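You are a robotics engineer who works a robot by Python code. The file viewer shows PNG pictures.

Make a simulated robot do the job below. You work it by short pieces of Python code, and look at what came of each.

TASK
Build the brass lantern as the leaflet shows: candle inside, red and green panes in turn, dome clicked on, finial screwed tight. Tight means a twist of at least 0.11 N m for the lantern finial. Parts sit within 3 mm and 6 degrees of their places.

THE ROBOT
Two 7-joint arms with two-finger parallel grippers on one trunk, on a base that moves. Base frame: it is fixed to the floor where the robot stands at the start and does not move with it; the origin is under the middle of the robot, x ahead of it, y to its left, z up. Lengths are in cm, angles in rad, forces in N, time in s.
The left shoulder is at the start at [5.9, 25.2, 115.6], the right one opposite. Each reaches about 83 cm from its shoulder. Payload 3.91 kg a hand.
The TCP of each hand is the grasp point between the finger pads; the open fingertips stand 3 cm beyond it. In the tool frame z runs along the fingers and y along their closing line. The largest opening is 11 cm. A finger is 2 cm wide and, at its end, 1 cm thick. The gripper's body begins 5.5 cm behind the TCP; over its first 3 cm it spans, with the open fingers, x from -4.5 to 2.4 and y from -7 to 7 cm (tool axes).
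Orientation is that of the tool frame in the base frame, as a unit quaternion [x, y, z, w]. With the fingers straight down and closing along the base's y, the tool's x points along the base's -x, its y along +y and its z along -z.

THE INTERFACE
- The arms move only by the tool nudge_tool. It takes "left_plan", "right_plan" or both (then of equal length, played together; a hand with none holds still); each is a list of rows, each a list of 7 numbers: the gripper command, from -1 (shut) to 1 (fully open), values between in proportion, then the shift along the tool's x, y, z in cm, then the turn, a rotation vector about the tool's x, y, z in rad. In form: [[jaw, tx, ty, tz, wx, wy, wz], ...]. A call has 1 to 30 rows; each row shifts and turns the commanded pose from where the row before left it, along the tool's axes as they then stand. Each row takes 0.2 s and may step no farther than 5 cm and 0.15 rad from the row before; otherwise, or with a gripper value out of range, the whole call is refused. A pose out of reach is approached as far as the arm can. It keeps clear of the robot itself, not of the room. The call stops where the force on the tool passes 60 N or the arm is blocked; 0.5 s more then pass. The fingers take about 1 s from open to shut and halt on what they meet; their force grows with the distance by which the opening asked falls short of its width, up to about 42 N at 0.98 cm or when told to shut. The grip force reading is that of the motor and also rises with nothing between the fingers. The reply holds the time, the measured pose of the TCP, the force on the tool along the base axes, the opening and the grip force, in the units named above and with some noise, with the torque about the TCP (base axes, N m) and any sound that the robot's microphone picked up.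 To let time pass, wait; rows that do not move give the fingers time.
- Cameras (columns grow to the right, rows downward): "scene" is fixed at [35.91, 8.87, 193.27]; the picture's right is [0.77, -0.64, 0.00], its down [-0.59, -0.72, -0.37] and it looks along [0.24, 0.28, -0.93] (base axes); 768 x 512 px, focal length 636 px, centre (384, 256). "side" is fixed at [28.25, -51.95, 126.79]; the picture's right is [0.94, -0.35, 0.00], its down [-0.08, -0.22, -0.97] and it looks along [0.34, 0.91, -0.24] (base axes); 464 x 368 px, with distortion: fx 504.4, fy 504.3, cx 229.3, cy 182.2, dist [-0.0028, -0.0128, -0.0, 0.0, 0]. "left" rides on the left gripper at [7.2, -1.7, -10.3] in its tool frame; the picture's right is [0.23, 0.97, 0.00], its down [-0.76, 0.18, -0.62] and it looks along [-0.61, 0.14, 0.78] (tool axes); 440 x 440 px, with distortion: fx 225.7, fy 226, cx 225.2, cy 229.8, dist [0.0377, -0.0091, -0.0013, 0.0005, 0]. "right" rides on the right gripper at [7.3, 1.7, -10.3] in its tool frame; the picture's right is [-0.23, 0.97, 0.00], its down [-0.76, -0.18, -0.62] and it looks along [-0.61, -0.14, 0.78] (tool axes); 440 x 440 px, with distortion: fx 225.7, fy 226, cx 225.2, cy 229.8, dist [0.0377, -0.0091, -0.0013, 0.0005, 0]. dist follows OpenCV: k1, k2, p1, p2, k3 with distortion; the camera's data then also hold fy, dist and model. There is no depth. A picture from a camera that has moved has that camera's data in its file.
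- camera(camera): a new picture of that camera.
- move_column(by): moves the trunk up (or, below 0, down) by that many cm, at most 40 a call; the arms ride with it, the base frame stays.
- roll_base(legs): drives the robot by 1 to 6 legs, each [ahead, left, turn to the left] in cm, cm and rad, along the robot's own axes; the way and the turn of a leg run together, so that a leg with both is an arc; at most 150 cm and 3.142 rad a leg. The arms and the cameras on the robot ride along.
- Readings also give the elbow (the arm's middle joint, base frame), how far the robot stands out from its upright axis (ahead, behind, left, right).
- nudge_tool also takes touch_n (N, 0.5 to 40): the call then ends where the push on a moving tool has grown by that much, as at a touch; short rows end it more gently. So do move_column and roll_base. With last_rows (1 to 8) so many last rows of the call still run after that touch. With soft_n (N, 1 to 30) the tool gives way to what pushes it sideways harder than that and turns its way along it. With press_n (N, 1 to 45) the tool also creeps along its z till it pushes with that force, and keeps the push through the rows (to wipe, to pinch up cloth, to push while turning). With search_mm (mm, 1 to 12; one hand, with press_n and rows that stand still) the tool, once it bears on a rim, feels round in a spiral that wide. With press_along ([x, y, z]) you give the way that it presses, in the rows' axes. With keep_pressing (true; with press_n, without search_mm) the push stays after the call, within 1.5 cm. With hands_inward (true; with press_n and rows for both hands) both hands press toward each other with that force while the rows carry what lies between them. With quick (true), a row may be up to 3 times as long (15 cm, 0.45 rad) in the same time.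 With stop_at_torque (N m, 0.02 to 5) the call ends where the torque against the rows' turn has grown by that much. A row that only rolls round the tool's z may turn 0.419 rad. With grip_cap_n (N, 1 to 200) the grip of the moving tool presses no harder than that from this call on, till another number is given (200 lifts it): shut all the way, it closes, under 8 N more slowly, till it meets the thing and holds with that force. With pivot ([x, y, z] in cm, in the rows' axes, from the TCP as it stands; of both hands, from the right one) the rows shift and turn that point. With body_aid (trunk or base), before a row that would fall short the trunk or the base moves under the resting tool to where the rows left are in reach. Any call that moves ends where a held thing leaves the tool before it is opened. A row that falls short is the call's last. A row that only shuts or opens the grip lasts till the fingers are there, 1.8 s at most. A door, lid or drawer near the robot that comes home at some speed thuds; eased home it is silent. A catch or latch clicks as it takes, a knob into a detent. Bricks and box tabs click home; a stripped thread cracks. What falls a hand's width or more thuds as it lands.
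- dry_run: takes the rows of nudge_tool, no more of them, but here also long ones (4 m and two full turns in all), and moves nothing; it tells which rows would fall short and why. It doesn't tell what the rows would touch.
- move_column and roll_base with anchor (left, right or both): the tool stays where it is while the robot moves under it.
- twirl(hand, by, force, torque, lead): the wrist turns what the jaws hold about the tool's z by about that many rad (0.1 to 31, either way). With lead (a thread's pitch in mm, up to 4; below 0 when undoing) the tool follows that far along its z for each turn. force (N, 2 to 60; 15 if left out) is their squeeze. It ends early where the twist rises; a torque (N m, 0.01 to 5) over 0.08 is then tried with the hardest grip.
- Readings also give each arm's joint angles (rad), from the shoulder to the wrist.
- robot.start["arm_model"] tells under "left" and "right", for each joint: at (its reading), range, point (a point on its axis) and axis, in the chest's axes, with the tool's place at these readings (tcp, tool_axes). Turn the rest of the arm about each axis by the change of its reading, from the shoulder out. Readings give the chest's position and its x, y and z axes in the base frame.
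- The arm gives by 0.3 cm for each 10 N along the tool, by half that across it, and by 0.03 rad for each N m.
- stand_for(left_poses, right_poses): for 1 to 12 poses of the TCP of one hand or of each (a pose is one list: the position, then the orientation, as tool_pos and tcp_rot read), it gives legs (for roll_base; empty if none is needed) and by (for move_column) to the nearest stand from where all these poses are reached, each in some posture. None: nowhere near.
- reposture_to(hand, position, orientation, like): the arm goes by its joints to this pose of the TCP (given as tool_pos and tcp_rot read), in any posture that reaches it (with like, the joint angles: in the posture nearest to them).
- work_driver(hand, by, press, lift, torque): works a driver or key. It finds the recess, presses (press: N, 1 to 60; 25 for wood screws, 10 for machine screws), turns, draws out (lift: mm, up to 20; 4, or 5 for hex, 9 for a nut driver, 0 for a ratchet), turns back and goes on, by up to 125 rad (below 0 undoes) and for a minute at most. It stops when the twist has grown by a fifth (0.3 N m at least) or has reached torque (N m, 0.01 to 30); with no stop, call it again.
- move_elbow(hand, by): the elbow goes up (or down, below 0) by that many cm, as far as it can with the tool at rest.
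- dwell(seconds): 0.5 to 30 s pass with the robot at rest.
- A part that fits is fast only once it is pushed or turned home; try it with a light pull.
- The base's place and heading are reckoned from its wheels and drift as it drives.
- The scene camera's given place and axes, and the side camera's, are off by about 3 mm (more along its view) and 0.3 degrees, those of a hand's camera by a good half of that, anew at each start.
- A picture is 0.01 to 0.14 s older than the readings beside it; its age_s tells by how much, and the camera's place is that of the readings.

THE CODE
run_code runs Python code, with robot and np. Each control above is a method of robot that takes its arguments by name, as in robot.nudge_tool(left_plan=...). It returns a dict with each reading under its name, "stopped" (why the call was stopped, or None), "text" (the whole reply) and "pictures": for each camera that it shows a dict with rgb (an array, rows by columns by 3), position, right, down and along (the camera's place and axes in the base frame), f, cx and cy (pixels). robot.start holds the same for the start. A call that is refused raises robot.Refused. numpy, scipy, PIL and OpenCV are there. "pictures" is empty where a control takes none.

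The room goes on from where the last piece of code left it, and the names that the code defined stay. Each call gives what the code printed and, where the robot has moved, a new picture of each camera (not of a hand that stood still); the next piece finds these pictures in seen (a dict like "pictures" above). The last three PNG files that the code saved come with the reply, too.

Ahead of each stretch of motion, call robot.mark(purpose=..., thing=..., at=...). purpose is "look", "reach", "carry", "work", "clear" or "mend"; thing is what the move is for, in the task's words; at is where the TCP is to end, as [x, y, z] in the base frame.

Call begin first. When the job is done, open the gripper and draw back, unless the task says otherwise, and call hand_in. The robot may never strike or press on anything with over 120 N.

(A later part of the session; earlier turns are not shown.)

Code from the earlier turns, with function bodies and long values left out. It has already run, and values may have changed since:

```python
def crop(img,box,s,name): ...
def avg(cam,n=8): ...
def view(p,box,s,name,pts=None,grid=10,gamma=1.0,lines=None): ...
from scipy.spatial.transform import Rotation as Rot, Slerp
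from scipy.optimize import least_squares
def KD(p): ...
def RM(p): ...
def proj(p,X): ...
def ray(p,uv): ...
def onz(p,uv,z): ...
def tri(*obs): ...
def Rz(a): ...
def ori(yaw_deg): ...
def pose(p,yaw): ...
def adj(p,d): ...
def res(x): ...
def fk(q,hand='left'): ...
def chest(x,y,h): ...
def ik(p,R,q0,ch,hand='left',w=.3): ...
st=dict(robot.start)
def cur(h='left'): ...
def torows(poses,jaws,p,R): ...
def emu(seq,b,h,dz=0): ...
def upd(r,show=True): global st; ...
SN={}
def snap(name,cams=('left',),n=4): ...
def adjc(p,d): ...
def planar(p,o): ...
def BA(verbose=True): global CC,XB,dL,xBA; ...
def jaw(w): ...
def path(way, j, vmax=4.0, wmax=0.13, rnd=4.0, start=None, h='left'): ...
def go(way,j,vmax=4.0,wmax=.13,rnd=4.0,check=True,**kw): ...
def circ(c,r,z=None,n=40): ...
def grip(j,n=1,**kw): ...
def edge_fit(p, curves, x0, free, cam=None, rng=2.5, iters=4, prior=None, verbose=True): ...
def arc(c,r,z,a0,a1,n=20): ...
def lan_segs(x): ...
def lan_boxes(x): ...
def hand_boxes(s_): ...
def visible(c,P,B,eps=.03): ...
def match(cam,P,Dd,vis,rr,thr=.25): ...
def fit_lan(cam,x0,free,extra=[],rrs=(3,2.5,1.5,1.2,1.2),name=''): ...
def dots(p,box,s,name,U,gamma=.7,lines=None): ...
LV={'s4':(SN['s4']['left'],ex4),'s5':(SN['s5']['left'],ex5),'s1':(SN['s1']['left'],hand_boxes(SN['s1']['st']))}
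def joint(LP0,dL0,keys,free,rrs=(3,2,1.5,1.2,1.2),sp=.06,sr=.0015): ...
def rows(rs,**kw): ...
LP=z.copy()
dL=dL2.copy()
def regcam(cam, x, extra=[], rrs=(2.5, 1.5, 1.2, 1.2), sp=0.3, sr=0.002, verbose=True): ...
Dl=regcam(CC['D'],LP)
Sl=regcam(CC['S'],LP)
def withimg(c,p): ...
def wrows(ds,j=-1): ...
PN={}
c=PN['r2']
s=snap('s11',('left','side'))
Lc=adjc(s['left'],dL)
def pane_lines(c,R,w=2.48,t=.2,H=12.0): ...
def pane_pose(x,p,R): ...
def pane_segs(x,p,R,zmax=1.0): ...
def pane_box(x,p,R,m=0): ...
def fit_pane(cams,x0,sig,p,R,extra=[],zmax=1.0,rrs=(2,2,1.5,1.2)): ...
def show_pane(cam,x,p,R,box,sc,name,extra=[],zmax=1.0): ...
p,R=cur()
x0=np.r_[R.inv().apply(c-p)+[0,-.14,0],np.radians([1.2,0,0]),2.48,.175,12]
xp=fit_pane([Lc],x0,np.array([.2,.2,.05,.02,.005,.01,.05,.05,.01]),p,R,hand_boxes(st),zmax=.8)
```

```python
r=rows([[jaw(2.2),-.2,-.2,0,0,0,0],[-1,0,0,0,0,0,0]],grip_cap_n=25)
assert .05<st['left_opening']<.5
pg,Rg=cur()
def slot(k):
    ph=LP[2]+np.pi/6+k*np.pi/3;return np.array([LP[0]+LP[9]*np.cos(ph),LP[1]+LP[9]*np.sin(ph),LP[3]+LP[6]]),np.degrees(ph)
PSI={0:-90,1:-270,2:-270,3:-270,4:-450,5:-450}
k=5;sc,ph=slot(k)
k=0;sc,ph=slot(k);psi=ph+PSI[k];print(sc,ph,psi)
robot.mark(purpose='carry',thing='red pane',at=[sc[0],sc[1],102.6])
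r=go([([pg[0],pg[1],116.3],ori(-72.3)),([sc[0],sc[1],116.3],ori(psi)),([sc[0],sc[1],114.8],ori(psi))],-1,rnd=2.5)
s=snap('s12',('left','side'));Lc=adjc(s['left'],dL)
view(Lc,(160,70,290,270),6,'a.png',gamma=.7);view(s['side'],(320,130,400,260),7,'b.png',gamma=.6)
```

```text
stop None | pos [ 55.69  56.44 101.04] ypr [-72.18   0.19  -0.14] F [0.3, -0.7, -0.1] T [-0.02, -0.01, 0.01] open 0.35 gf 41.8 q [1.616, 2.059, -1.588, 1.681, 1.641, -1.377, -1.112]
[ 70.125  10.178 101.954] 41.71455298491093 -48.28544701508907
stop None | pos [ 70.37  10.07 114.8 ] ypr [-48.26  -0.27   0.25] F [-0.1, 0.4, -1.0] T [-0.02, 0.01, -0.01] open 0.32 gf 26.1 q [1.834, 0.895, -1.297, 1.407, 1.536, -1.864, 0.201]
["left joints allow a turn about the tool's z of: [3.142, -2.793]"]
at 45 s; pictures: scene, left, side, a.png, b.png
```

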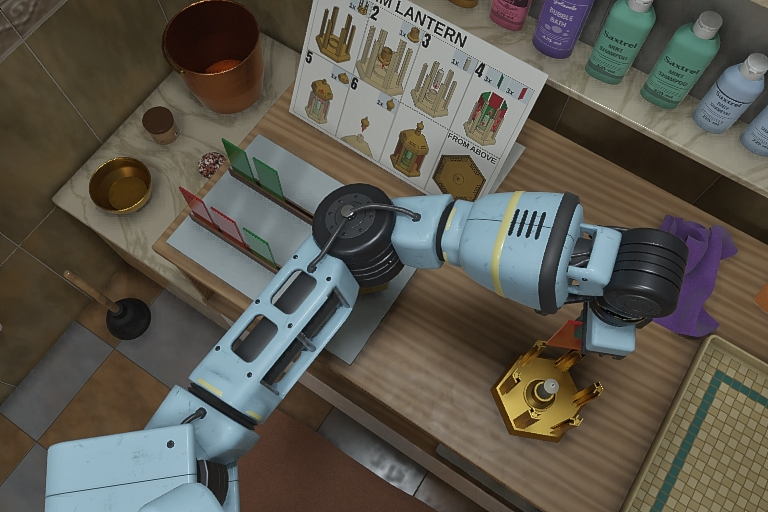

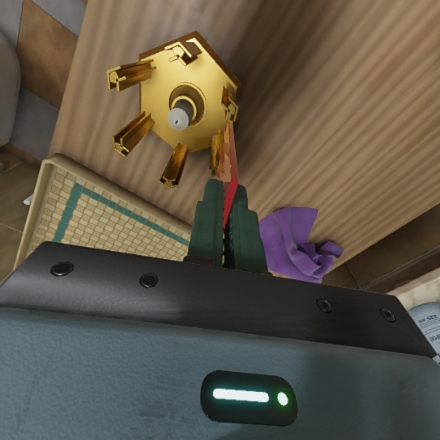

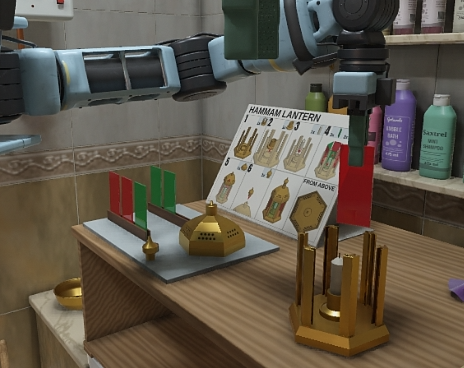

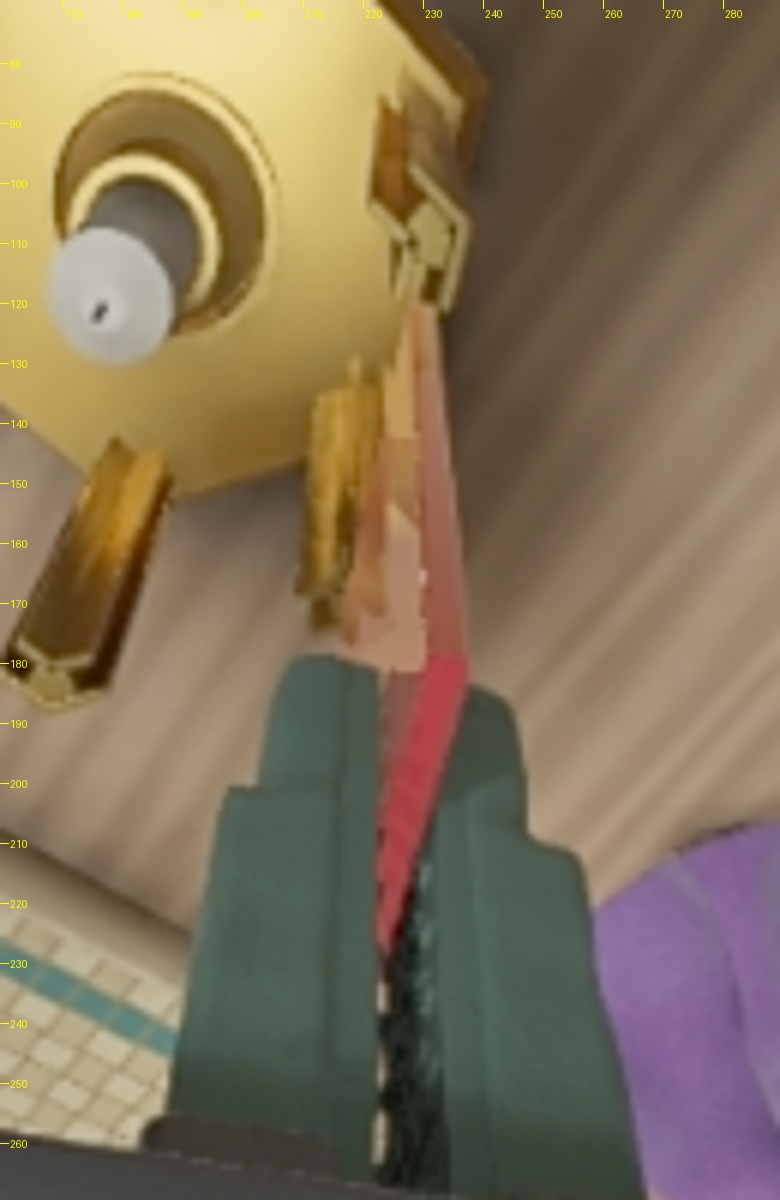

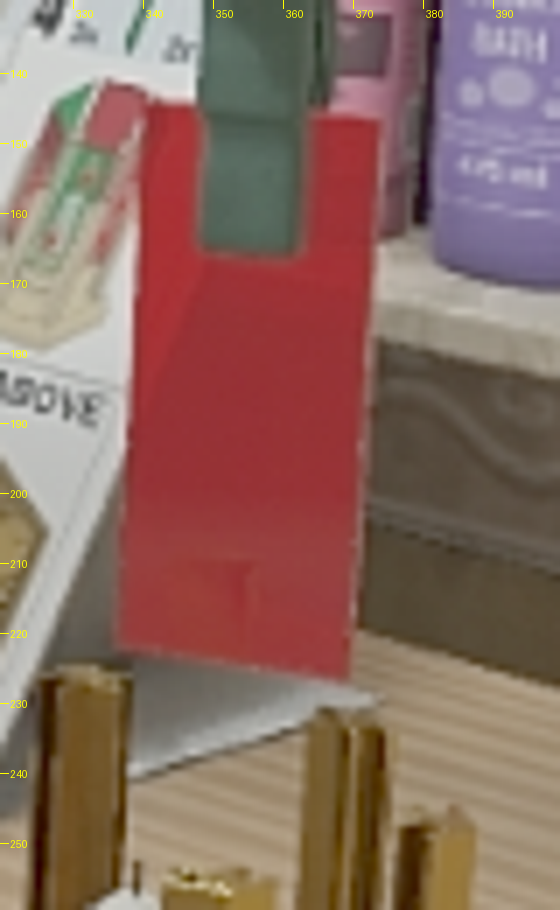

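```python
INS=[]
def ins_boxes(m=.05):
    B=[(np.array([LP[0],LP[1],90.5]),Rz(0),[-1.5,-1.5,0],[1.5,1.5,8.6]),(np.array([LP[0],LP[1],90.5]),Rz(0),[-2.8,-2.8,0],[2.8,2.8,.7])]
    for k in INS:
        c,ph=slot(k);B.append((c,Rz(np.radians(ph)),[-.3,-2.6,-11.4],[.3,2.6,.5]))
    return B
PD=np.array([2.48,.18,11.65])
def measure(name,k,sd=(.03,.03,.15),use=('side','scene'),x0=None):
    s=snap(name,('left','side','scene'));Lc=adjc(s['left'],dL);p,R=cur()
    x0=np.r_[0,0,.1,0,0,0,PD] if x0 is None else x0
    ex=hand_boxes(st)+pane_box(x0,p,R,.15)+ins_boxes();LV[name]=(s['left'],ex)
    c=regcam(Lc,LP,ex,rrs=(3.5,2.5,1.5,1.2,1.2))
    dR=Rot.from_matrix(RM(c).T@RM(Lc));p2=c['position']+dR.apply(p-Lc['position']);R2=dR*R
    oc=hand_boxes(st)+lan_boxes(LP)+ins_boxes()
    cams=[c]+[withimg({'side':Dl,'scene':Sl}[u],s[u]) for u in use]
    x=fit_pane(cams,x0,np.r_[.3,.08,.2,.01,.015,.004,sd],p2,R2,oc,rrs=(3.5,2.5,1.5,1.2,1.2))
    cp,Rp=pane_pose(x,p2,R2);bot=cp+Rp.apply([0,0,x[8]]);sc,ph=slot(k);Rs=ori(ph+PSI[k])
    e=Rs.inv().apply(bot-sc);er=(Rs.inv()*Rp).as_rotvec()
    print('bottom in slot axes',e,'rot',np.degrees(er))
    P,_=pane_segs(x,p2,R2);PL,_=lan_segs(LP)
    for cam,nm,hw,hh,scl in ((cams[0],'a.png',30,48,11),(cams[1],'b.png',32,30,12)):
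        u=proj(cam,bot)[0].astype(int);PP=np.r_[P,PL];dots(cam,(u[0]-hw,u[1]-hh,u[0]+hw,u[1]+hh),scl,nm,proj(cam,PP[visible(cam['position'],PP,oc+pane_box(x,p2,R2),eps=.004)]))
    return dict(x=x,bot=bot,e=e,er=er,Rs=Rs,Rp=Rp,sc=sc,p2=p2,R2=R2)
m=measure('s12',0,use=('side',))
m=measure('s12',0)
```

```text
reg [ 0.036 -0.1   -0.015] [0.086 0.011 0.038] 385 0.3
pane [ 0.136 -0.133  0.06 ] [ 0.152 -0.423 -0.014] [ 2.477  0.206 11.879] [63, 94] 0.6
bottom in slot axes [-0.315 -0.04  -0.88 ] rot [-0.105 -0.599 -0.014]
reg [ 0.035 -0.101 -0.011] [0.085 0.019 0.034] 387 0.29
pane [ 0.106 -0.13   0.091] [ 0.205 -0.197 -0.005] [ 2.486  0.205 11.851] [65, 94, 64] 0.48
bottom in slot axes [-0.298 -0.048 -0.881] rot [-0.056 -0.373 -0.013]
at 45 s; pictures: a.png, b.png
```

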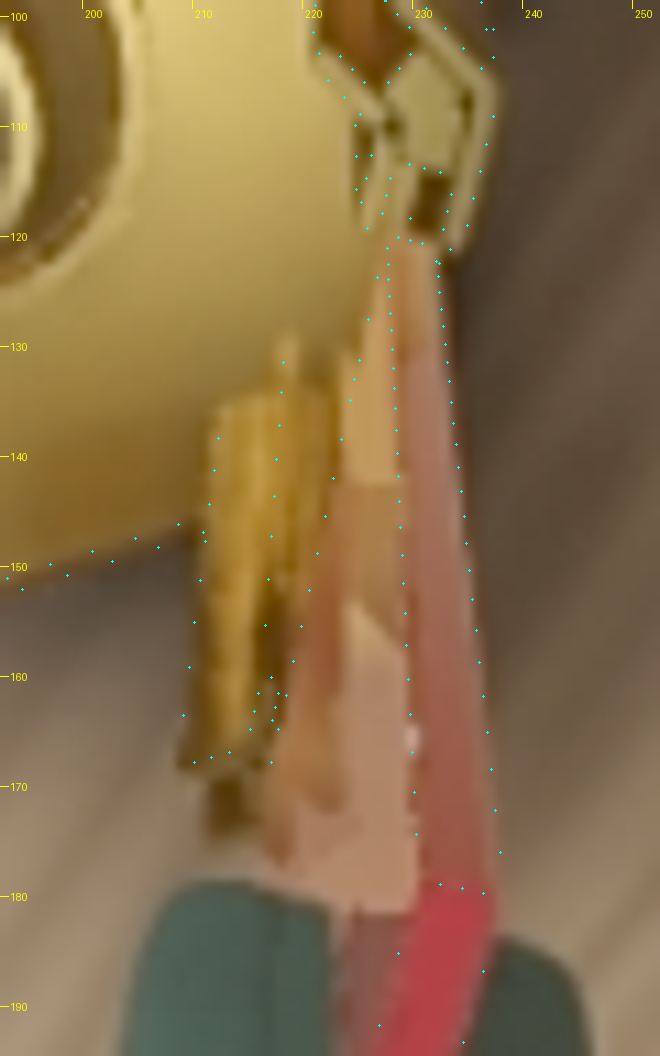

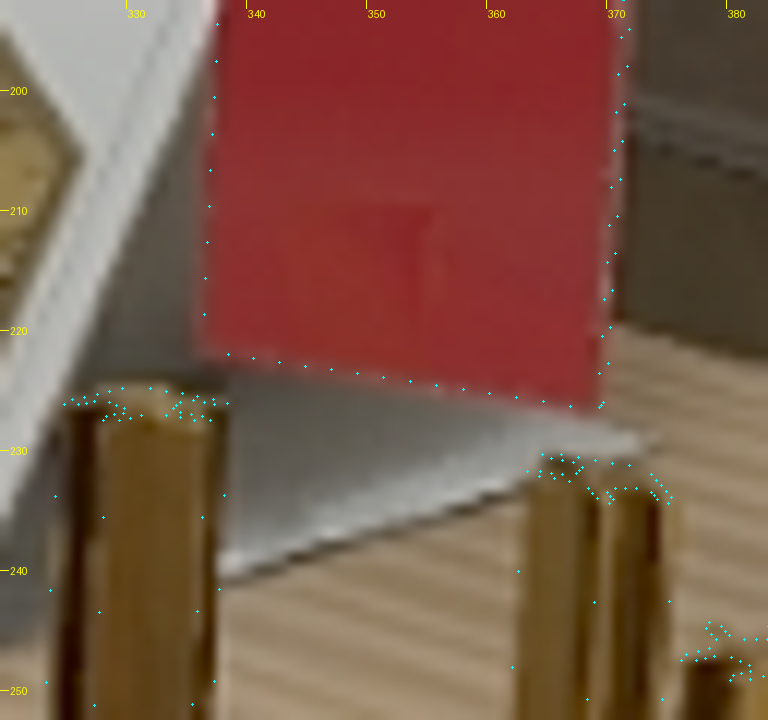

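```python
PD=np.array([2.48,.2,11.85])
def approach(m,h=.3,rot=False):
    d=m['Rs'].apply(-m['e']-[0,0,h]);p,R=cur()
    if rot:
        dR=m['Rs']*m['Rp'].inv();v=m['bot']-m['p2'];d=d-(dR.apply(v)-v)
        w=R.inv().apply(dR.as_rotvec())
    else: w=np.zeros(3)
    dl=R.inv().apply(d)
    return rows([[-1]+list(dl*f)+list(w*f) for f in (.5,.35,.15)]+[[-1,0,0,0,0,0,0]]*2,touch_n=3)
r=approach(m)
m=measure('s13',0,sd=(.01,.01,.03),x0=m['x'])
```

```text
stop None | pos [ 69.99  10.46 114.21] ypr [-48.41  -0.16   0.2 ] F [0.3, 0.6, -0.7] T [-0.02, -0.03, 0.01] open 0.32 gf 26.1 q [1.82, 0.913, -1.295, 1.431, 1.536, -1.854, 0.206]
['left_mean force: [-0.01, 0.21, -0.67]']
reg [ 0.082 -0.012  0.033] [-0.002  0.039 -0.03 ] 367 0.29
pane [-0.019 -0.223  0.124] [-0.023 -0.261 -0.08 ] [ 2.487  0.206 11.863] [66, 98, 55] 0.52
bottom in slot axes [ 0.132 -0.027 -0.302] rot [-0.233 -0.422  0.   ]
at 46 s; pictures: scene, left, side, a.png, b.png
```

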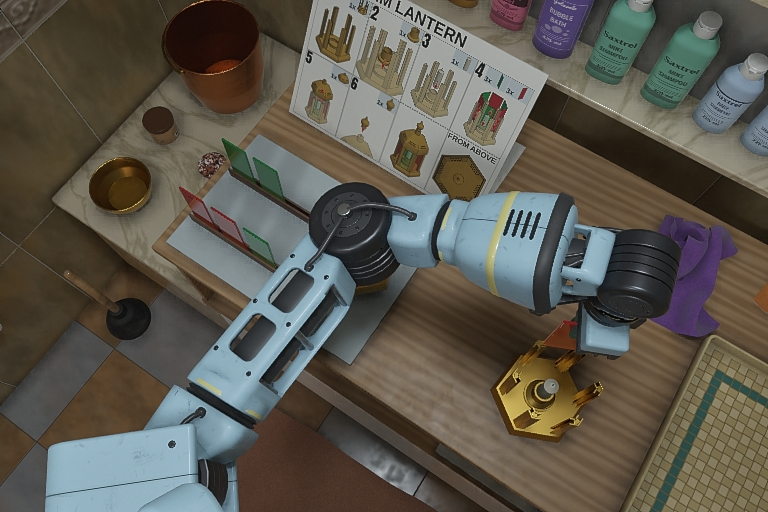

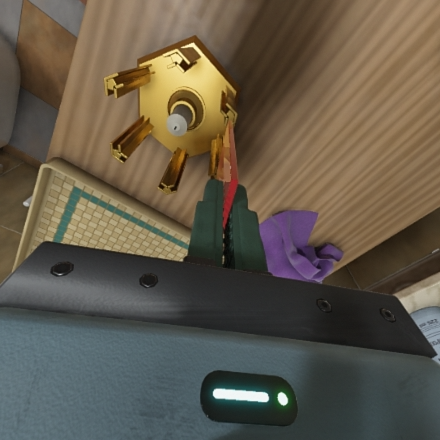

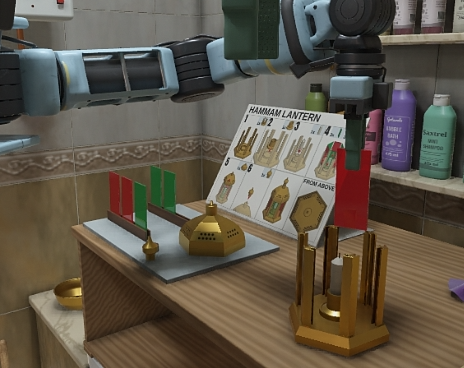

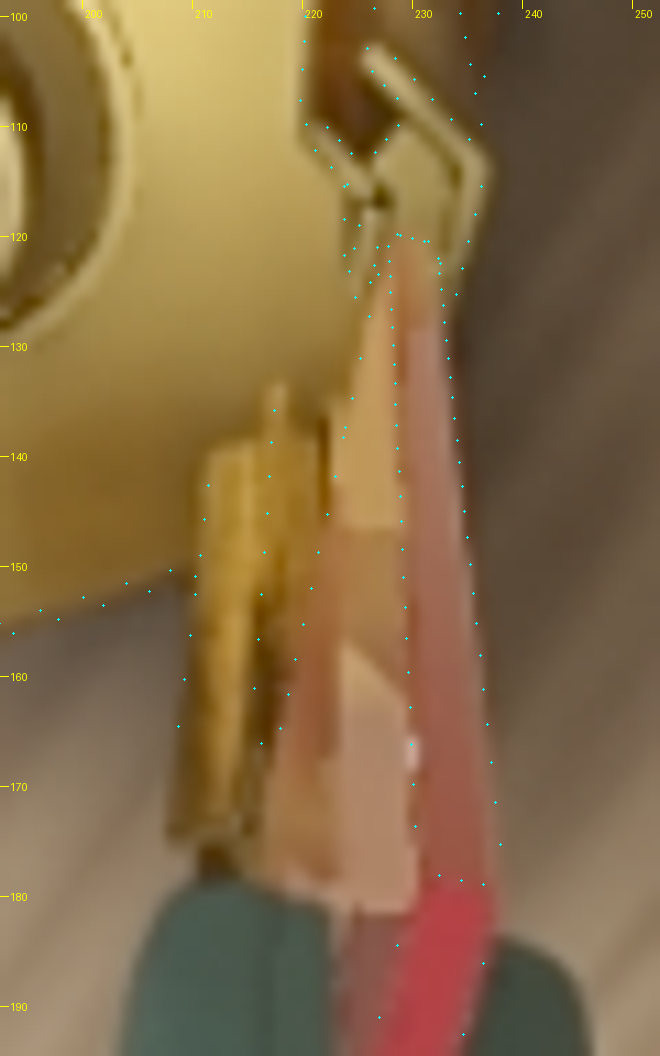

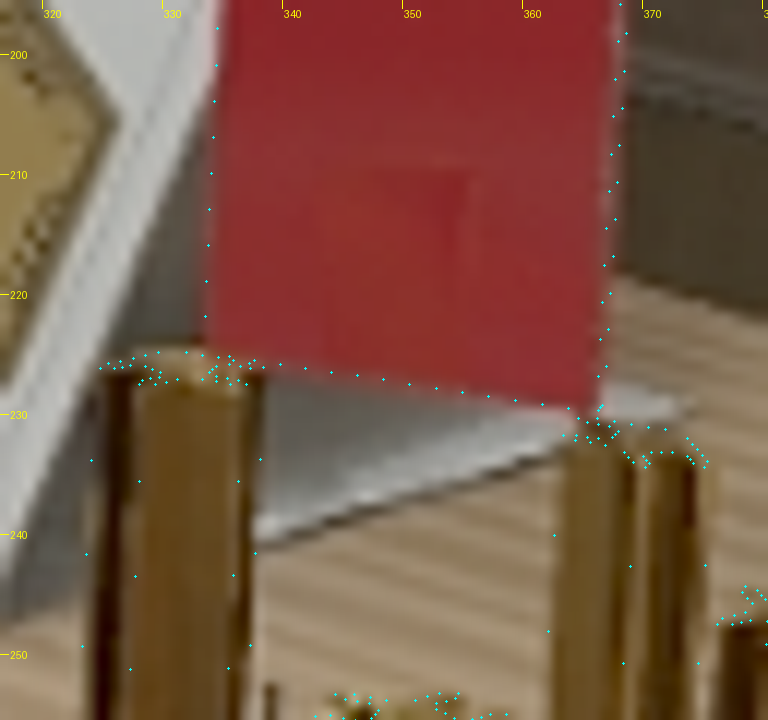

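```python
def enter(m,depth=1.2):
    d=m['Rs'].apply([-m['e'][0],-m['e'][1],0]);h=-m['e'][2]
    ds=[d+[0,0,-max(0,h-.3)*.6],[0,0,-max(0,h-.3)*.4-.04]]+[[0,0,-.1]]*4+[[0,0,-.2],[0,0,-.35],[0,0,-.5]]
    return rows(wrows(ds),touch_n=2.5)
p0,_=cur();r=enter(m);p,_=cur();print('depth',p0[2]-p[2]+m['e'][2])
```

```text
stop None | pos [ 70.14  10.23 112.77] ypr [-48.41  -0.06   0.15] F [-0.5, -0.1, -1.8] T [-0.02, -0.01, 0.0] open 0.32 gf 26.0 q [1.794, 0.915, -1.299, 1.435, 1.522, -1.827, 0.206]
depth 1.1375794404034139
at 48 s; pictures: scene, left, side
```

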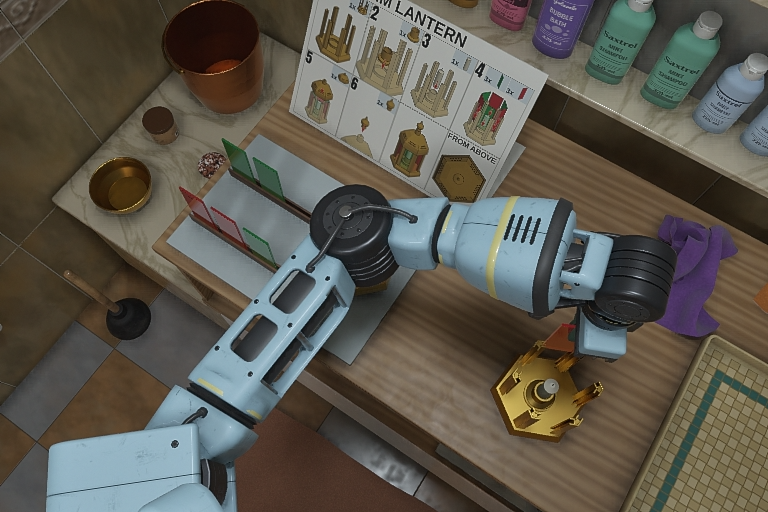

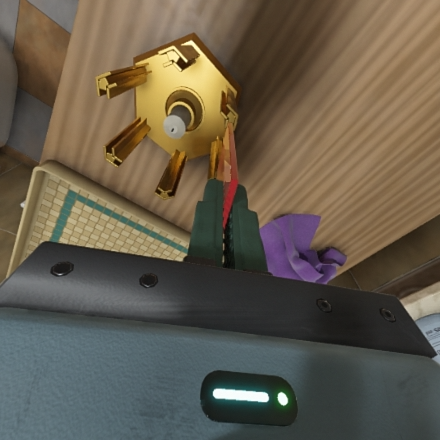

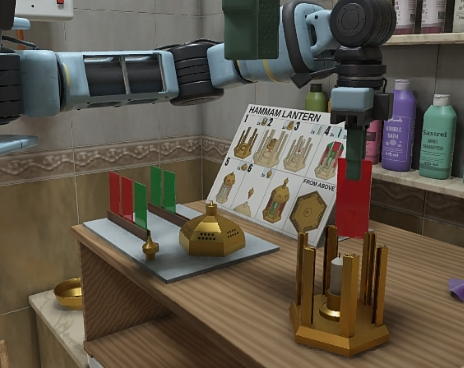

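```python
def slide(m,zf=None):
    p,R=cur();zf=zf or 90.52+m['x'][2]+m['x'][8]
    lean=m['Rp'].apply([0,0,1]);L=p[2]-zf-.5;n=int(np.ceil(L/.5))
    ds=[[lean[0]*L/n*.7,lean[1]*L/n*.7,-L/n]]*n+[[0,0,-.3],[0,0,-.2]]+[[0,0,-.15]]*5
    r=rows(wrows(ds),touch_n=5);print('over floor',cur()[0][2]-zf);return r
r=slide(m)
s=snap('s14',('left','side'))
view(s['left'],(160,90,290,270),6,'a.png',gamma=.7);view(s['side'],(300,200,400,330),7,'b.png',gamma=.6)
```

```text
stop stopped in row 24 (left hand): the force on the tool changed by as much as was asked; the commanded pose now lies on the row's line, as far along as the tool got | pos [ 70.23  10.35 102.73] ypr [-48.31  -0.16   0.2 ] F [-0.1, 0.4, 0.5] T [0.0, -0.01, -0.01] open 0.32 gf 25.8 q [1.628, 0.941, -1.354, 1.468, 1.456, -1.628, 0.206]
["stopped in row 24 (left hand): the force on the tool changed by as much as was asked; the commanded pose now lies on the row's line, as far along as the tool got"]
over floor 0.22345182291360288
at 53 s; pictures: scene, left, side, a.png, b.png
```

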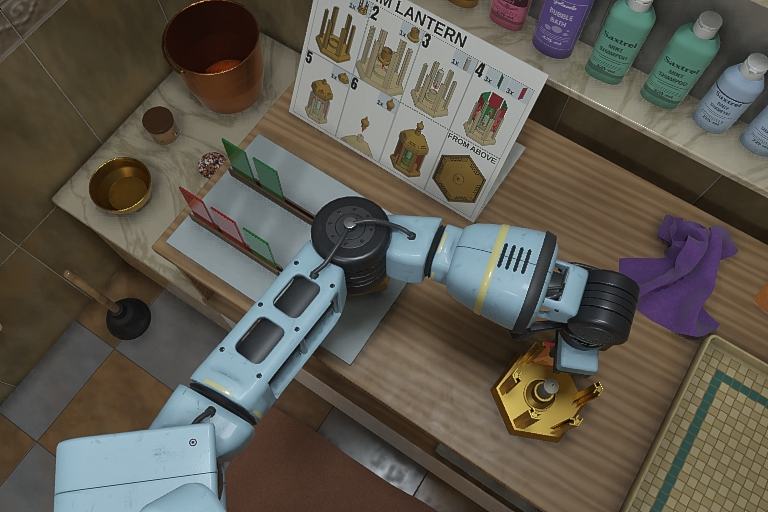

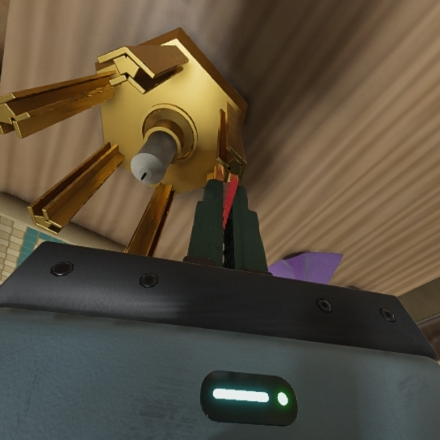

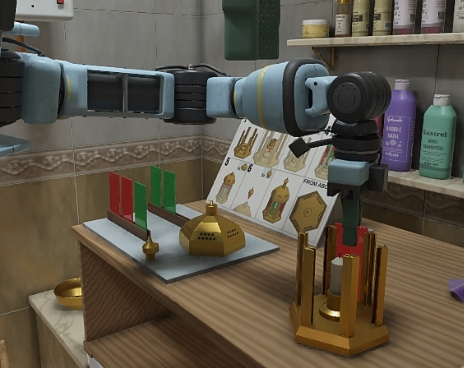

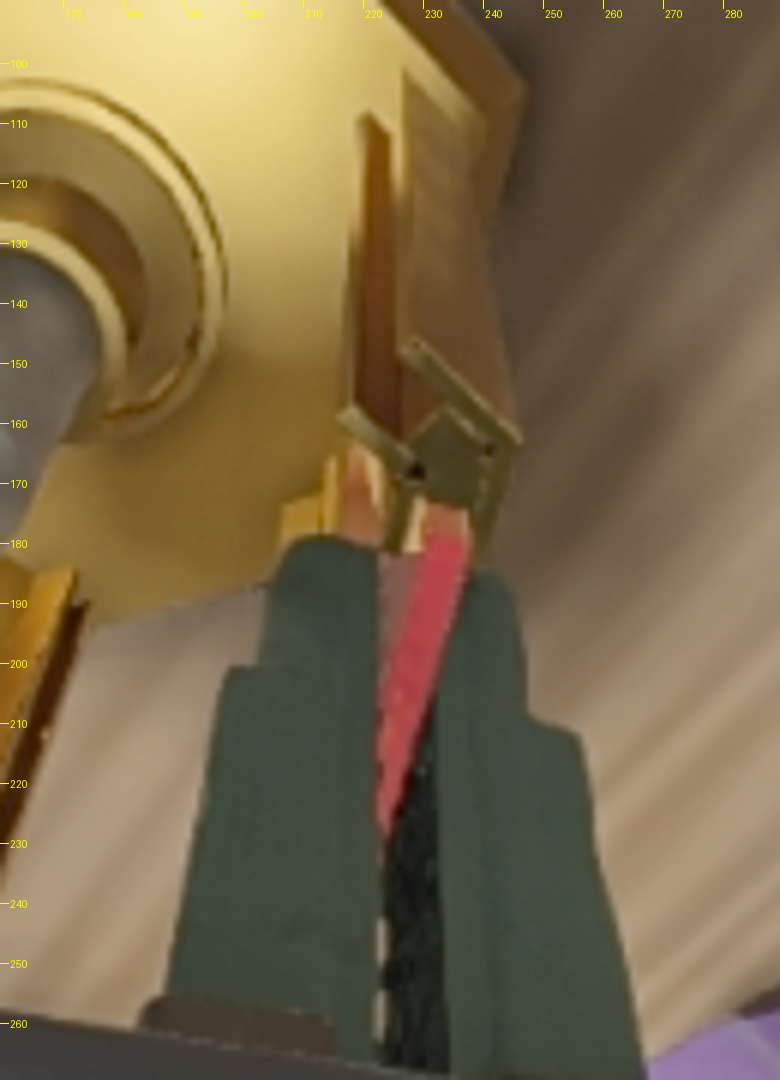

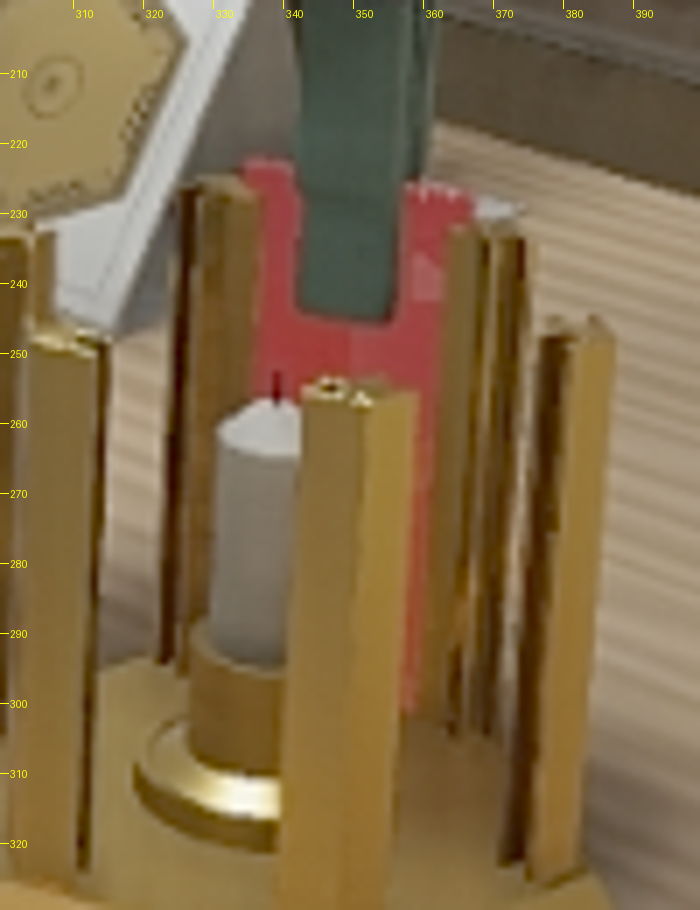

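```python
n_=np.array([np.cos(np.radians(17.7)),np.sin(np.radians(17.7)),0])
def go(way,j,vmax=4.0,wmax=.13,rnd=4.0,still=2,**kw):
    rs=path(way,j,vmax,wmax,rnd)+[[float(j),0,0,0,0,0,0]]*still
    assert len(rs)<=30,len(rs)
    t=robot.dry_run(left_plan=rs)['text'];assert t.startswith('every'),t
    return rows(rs,**kw)
COL={'r':'red pane','g':'green pane'}
def release_and_reach(prev,n,off=-.3):
    global xp
    p,R=cur();robot.mark(purpose='clear',thing=COL[prev[0]],at=[p[0],p[1],109])
    grip(jaw(2.2))
    c=PN[n]+off*n_;robot.mark(purpose='reach',thing=COL[n[0]],at=list(c))
    go([([p[0],p[1],109.5],R),([c[0],c[1],108.5],ori(-72.3)),([c[0],c[1],100.95],ori(-72.3))],jaw(2.8),rnd=3.2,vmax=4.2)
    look_rack(n)
def look_rack(n):
    global xp
    s=snap('pre'+n,('left',));Lc=adjc(s['left'],dL);p,R=cur()
    x0=np.r_[R.inv().apply(PN[n]-p)+[0,-.14,0],np.radians([1.2,0,0]),PD]
    xp=fit_pane([Lc],x0,np.array([.3,.3,.05,.02,.005,.01,.01,.01,.01]),p,R,hand_boxes(st),zmax=.8,rrs=(3,3,2,1.5,1.2))
    show_pane(Lc,xp,p,R,(185,110,265,260),7,'c.png')
    print('bottom y',xp[1]-xp[3]*11)
release_and_reach('r2','g3')
```

```text
stop None | pos [ 70.23  10.34 102.73] ypr [-48.41  -0.16   0.2 ] F [-0.1, 0.0, -0.5] T [0.0, -0.01, 0.0] open 2.24 gf 0.0 q [1.628, 0.941, -1.354, 1.47, 1.456, -1.628, 0.206]
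stop None | pos [ 53.7   62.69 100.84] ypr [-72.34  -0.12   0.23] F [-0.3, -0.1, 0.4] T [0.01, 0.02, 0.0] open 2.86 gf 0.1 q [1.696, 2.114, -1.651, 1.534, 1.634, -1.396, -1.312]
['left_mean force: [0.32, -0.04, -0.37]']
pane [-0.186  0.473 -0.091] [1.595 0.155 0.482] [ 2.482  0.189 11.85 ] [85] 0.43
bottom y 0.1664651023747964
at 58 s; pictures: scene, left, side, c.png
```

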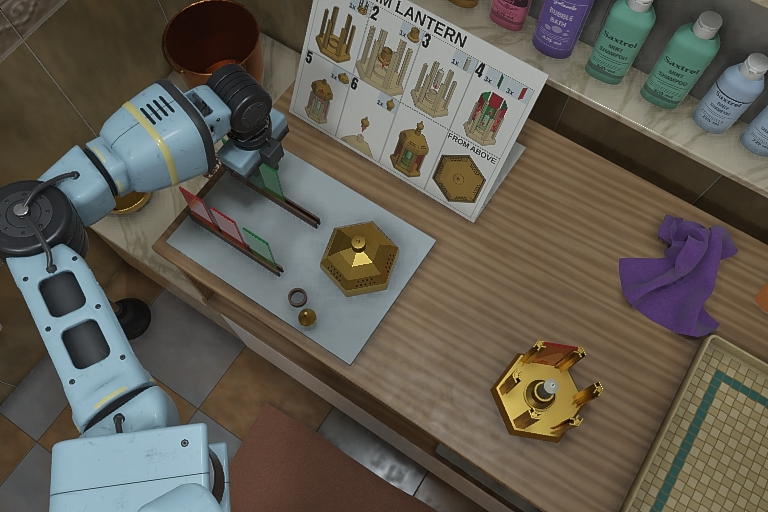

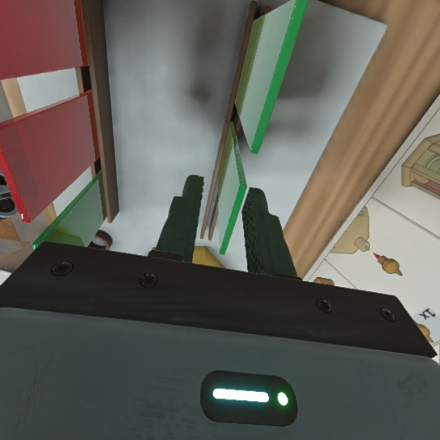

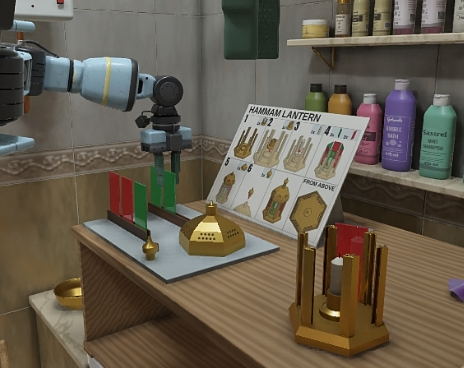

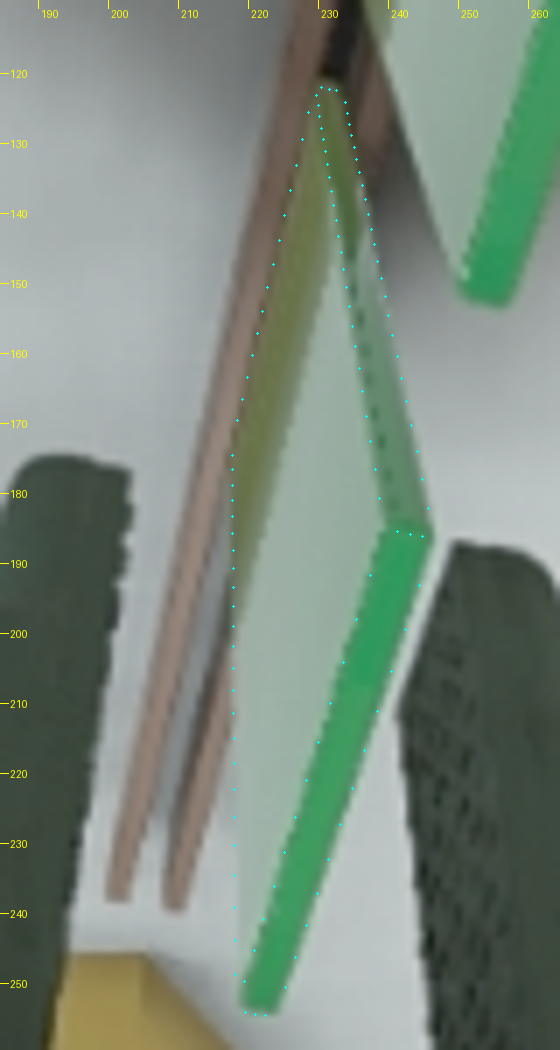

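```python
INS.append(0)
def take_and_carry(n,k,off=(0,.05)):
    global m,pg
    dy=float(np.clip(xp[1]-xp[3]*11+.12,-.6,.6));dx=float(np.clip(xp[0],-.5,.5))
    rows([[jaw(2.0),dx,dy,0,0,0,0],[-1,0,0,0,0,0,0]],grip_cap_n=25)
    assert .1<st['left_opening']<.5
    pg,Rg=cur();sc,ph=slot(k);psi=ph+PSI[k];zt=pg[2]-101.04+114.55;sc=sc+[off[0],off[1],0]
    robot.mark(purpose='carry',thing=COL[n[0]],at=[sc[0],sc[1],102.6])
    go([([pg[0],pg[1],116.6],ori(-72.3)),([sc[0],sc[1],116.6],ori(psi)),([sc[0],sc[1],zt],ori(psi))],-1,rnd=2.5,vmax=4.2,still=3)
    m=measure('at'+n,k,sd=(.01,.01,.05),x0=np.r_[0,-.15,pg[2]-100.93,0,0,0,PD])
take_and_carry('g3',5)
```

```text
stop None | pos [ 54.03  62.52 100.84] ypr [-72.43  -0.07  -0.09] F [-1.7, -1.0, 0.7] T [-0.02, 0.12, -0.03] open 0.33 gf 41.1 q [1.693, 2.103, -1.649, 1.529, 1.635, -1.4, -1.307]
stop None | pos [ 71.41   5.36 114.34] ypr [-107.98    0.07   -0.09] F [-0.2, 0.2, -0.4] T [0.01, -0.01, 0.01] open 0.37 gf 25.8 q [1.881, 0.759, -1.382, 1.257, 1.548, -1.819, -0.848]
['left_mean force: [-0.18, -0.14, -0.57]']
reg [ 0.064 -0.034 -0.016] [-0.007 -0.006  0.022] 324 0.22
pane [ 0.099 -0.043 -0.156] [ 0.063 -0.309  0.155] [ 2.494  0.202 11.872] [69, 75, 47] 0.48
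bottom in slot axes [ 0.362  0.131 -0.654] rot [ 0.145 -0.247 -0.131]
at 64 s; pictures: scene, left, side, a.png, b.png
```

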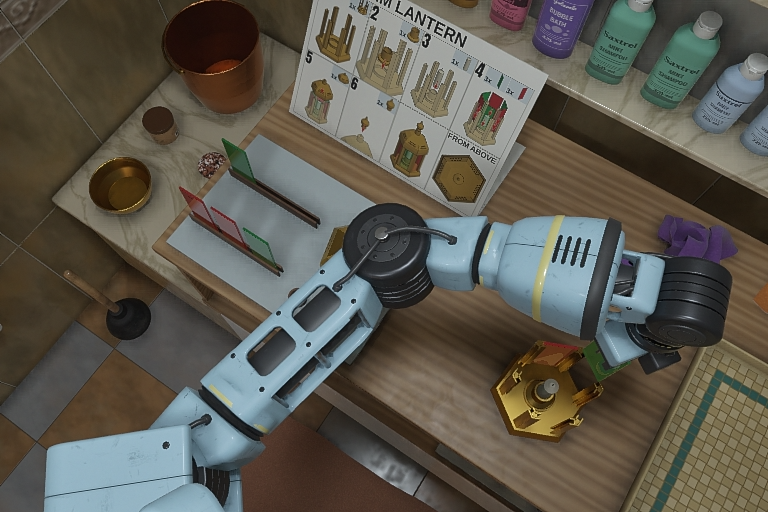

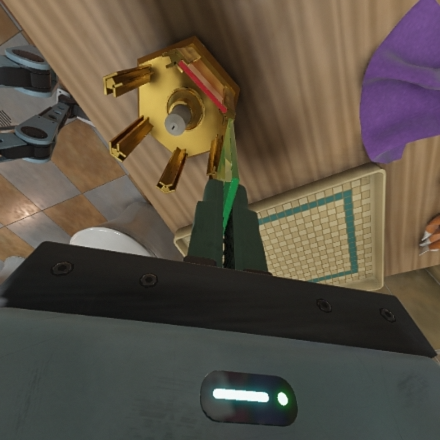

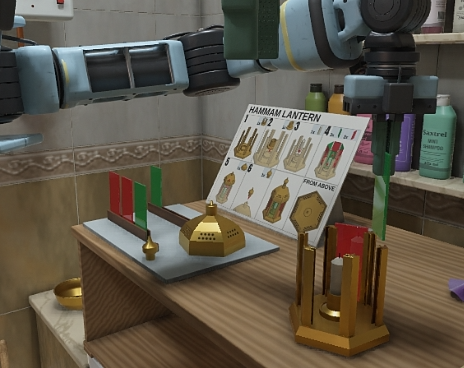

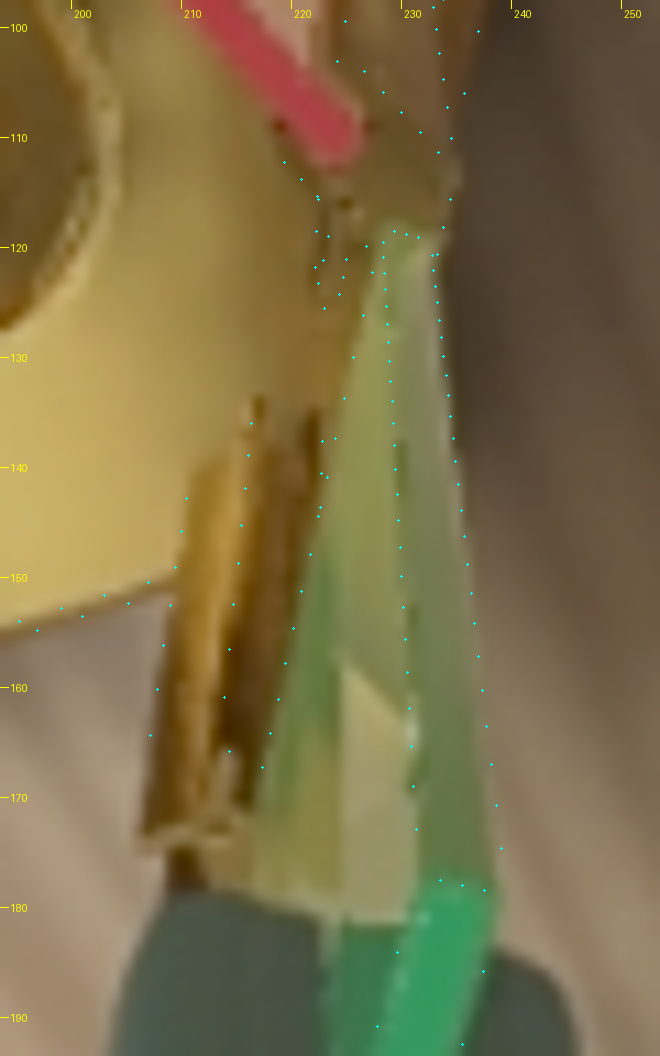

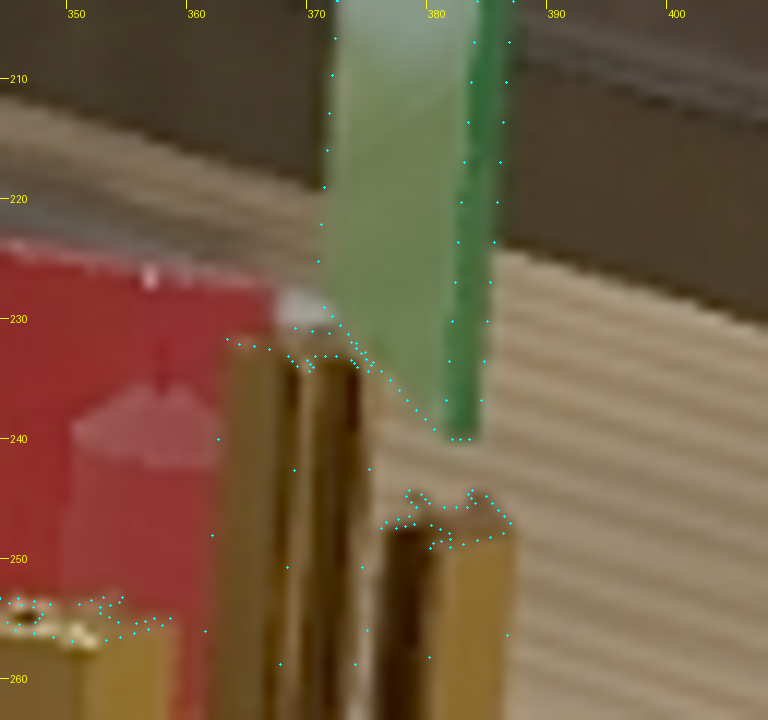

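```python
r=approach(m,h=.25)
m=measure('g3b',5,sd=(.01,.01,.03),x0=m['x'])
```

```text
stop None | pos [ 71.22   5.04 113.82] ypr [-107.98    0.07   -0.09] F [0.2, 0.3, 0.5] T [-0.02, 0.0, 0.03] open 0.37 gf 25.8 q [1.873, 0.757, -1.381, 1.267, 1.546, -1.81, -0.836]
['left_mean force: [0.12, -0.29, -0.87]']
reg [ 0.09  -0.123  0.036] [-0.049  0.028 -0.001] 312 0.24
pane [ 0.188 -0.111 -0.136] [ 0.205 -0.094  0.179] [ 2.501  0.201 11.874] [68, 78, 42] 0.46
bottom in slot axes [ 0.041  0.018 -0.17 ] rot [ 0.265 -0.071 -0.146]
at 66 s; pictures: scene, left, side, a.png, b.png
```

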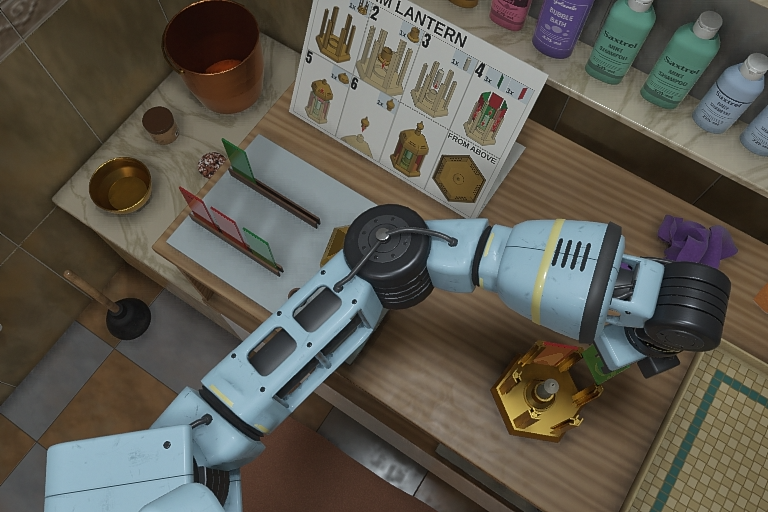

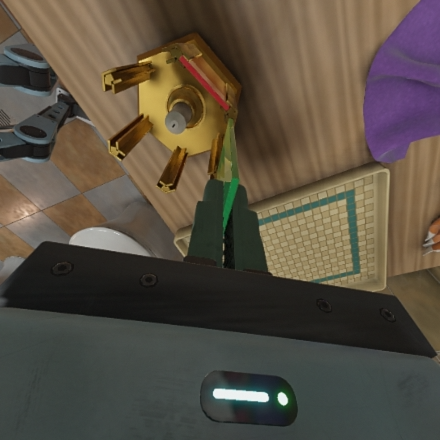

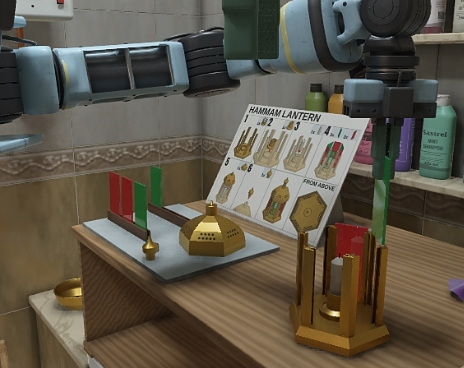

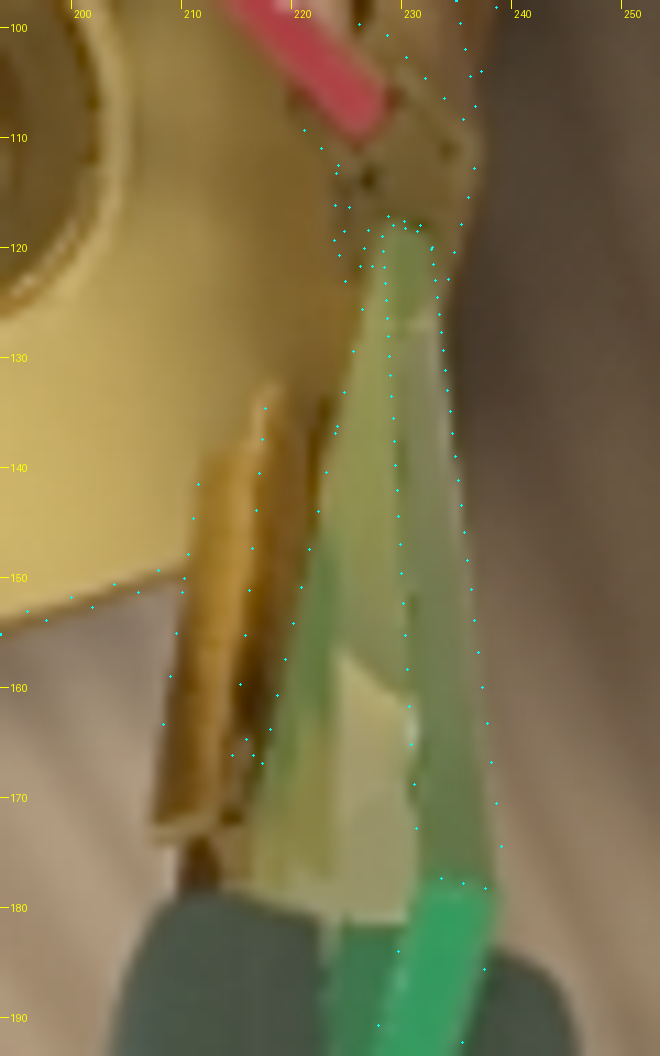

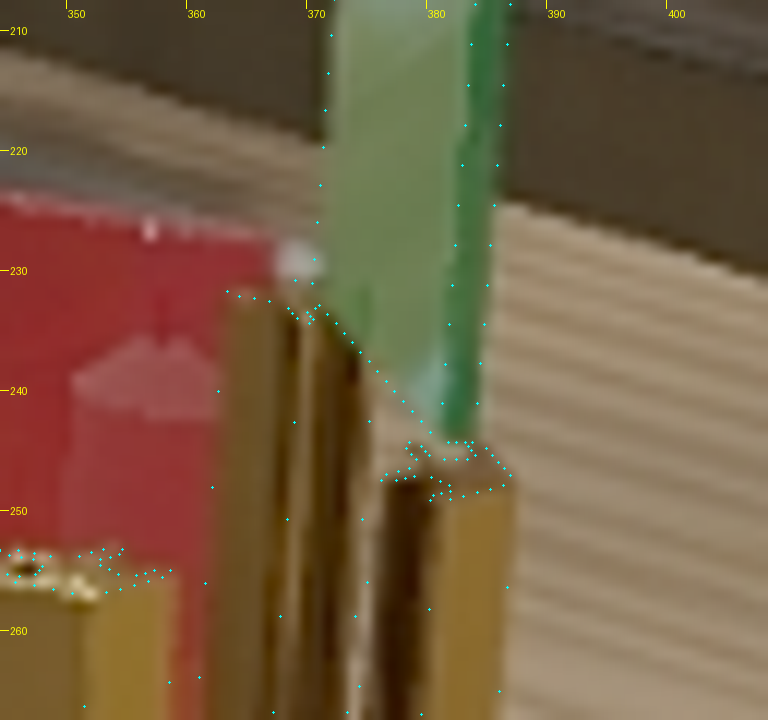

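```python
def insert(m):
    p0,_=cur();r=enter(m);p,_=cur();dep=p0[2]-p[2]+m['e'][2];print('depth',dep)
    if r['stopped'] is None and dep>.8:
        slide(m,zf=90.7+m['x'][2]+m['x'][8]);return True
    return False
ok=insert(m)
```

```text
stop None | pos [ 71.23   4.92 112.47] ypr [-107.98    0.07   -0.09] F [-0.5, 0.0, -0.5] T [-0.02, 0.02, 0.04] open 0.37 gf 26.0 q [1.843, 0.763, -1.382, 1.281, 1.536, -1.785, -0.831]
depth 1.1797061116899243
stop stopped in row 25 (left hand): the force on the tool changed by as much as was asked; the commanded pose now lies on the row's line, as far along as the tool got | pos [ 71.21   5.02 102.42] ypr [-107.98    0.13   -0.19] F [-0.5, -0.5, -0.5] T [0.01, 0.01, -0.03] open 0.37 gf 25.8 q [1.686, 0.785, -1.429, 1.316, 1.475, -1.606, -0.826]
["stopped in row 25 (left hand): the force on the tool changed by as much as was asked; the commanded pose now lies on the row's line, as far along as the tool got"]
over floor -0.018110294072144484
at 73 s; pictures: scene, left, side
```

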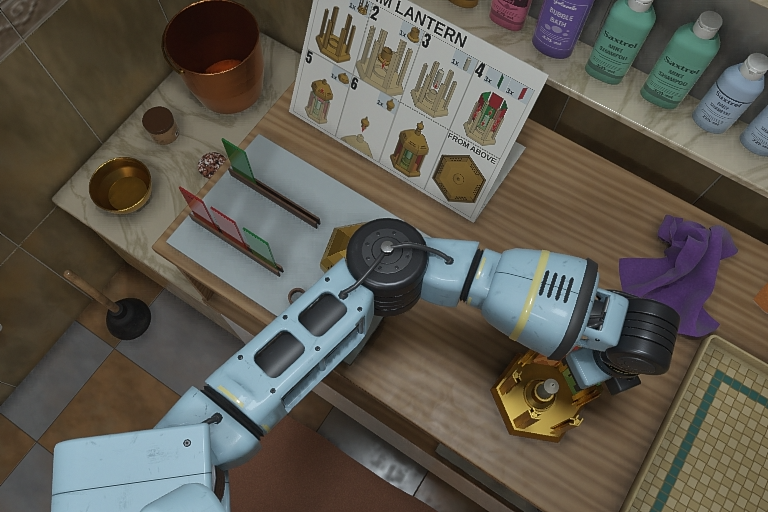

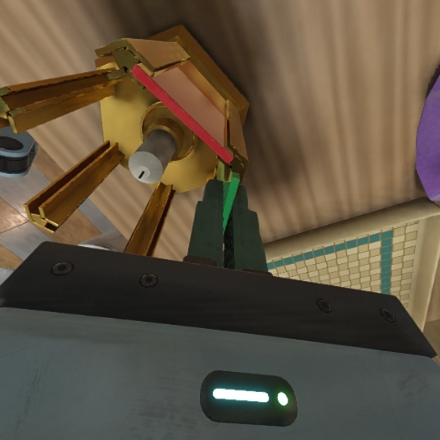

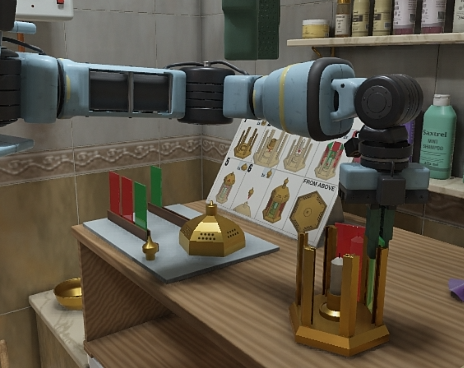

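```python
INS.append(5)
release_and_reach('g3','r3',off=-.15)
```

```text
stop None | pos [ 71.2    5.03 102.41] ypr [-107.98    0.13   -0.19] F [0.4, 0.1, 0.2] T [0.02, 0.01, 0.02] open 2.22 gf 0.1 q [1.686, 0.785, -1.429, 1.316, 1.475, -1.604, -0.826]
stop None | pos [ 43.56  59.52 100.82] ypr [-72.59  -0.25   0.04] F [0.7, -0.3, 0.7] T [0.01, -0.01, -0.03] open 2.84 gf 0.1 q [1.834, 2.438, -1.682, 1.923, 1.524, -1.485, -1.241]
['left_mean force: [-0.01, -0.09, 0.13]']
pane [ 0.068 -0.154 -0.094] [ 1.571  0.064 -0.144] [ 2.481  0.183 11.85 ] [86] 0.44
bottom y -0.4555292276971594
at 78 s; pictures: scene, left, side, c.png
```

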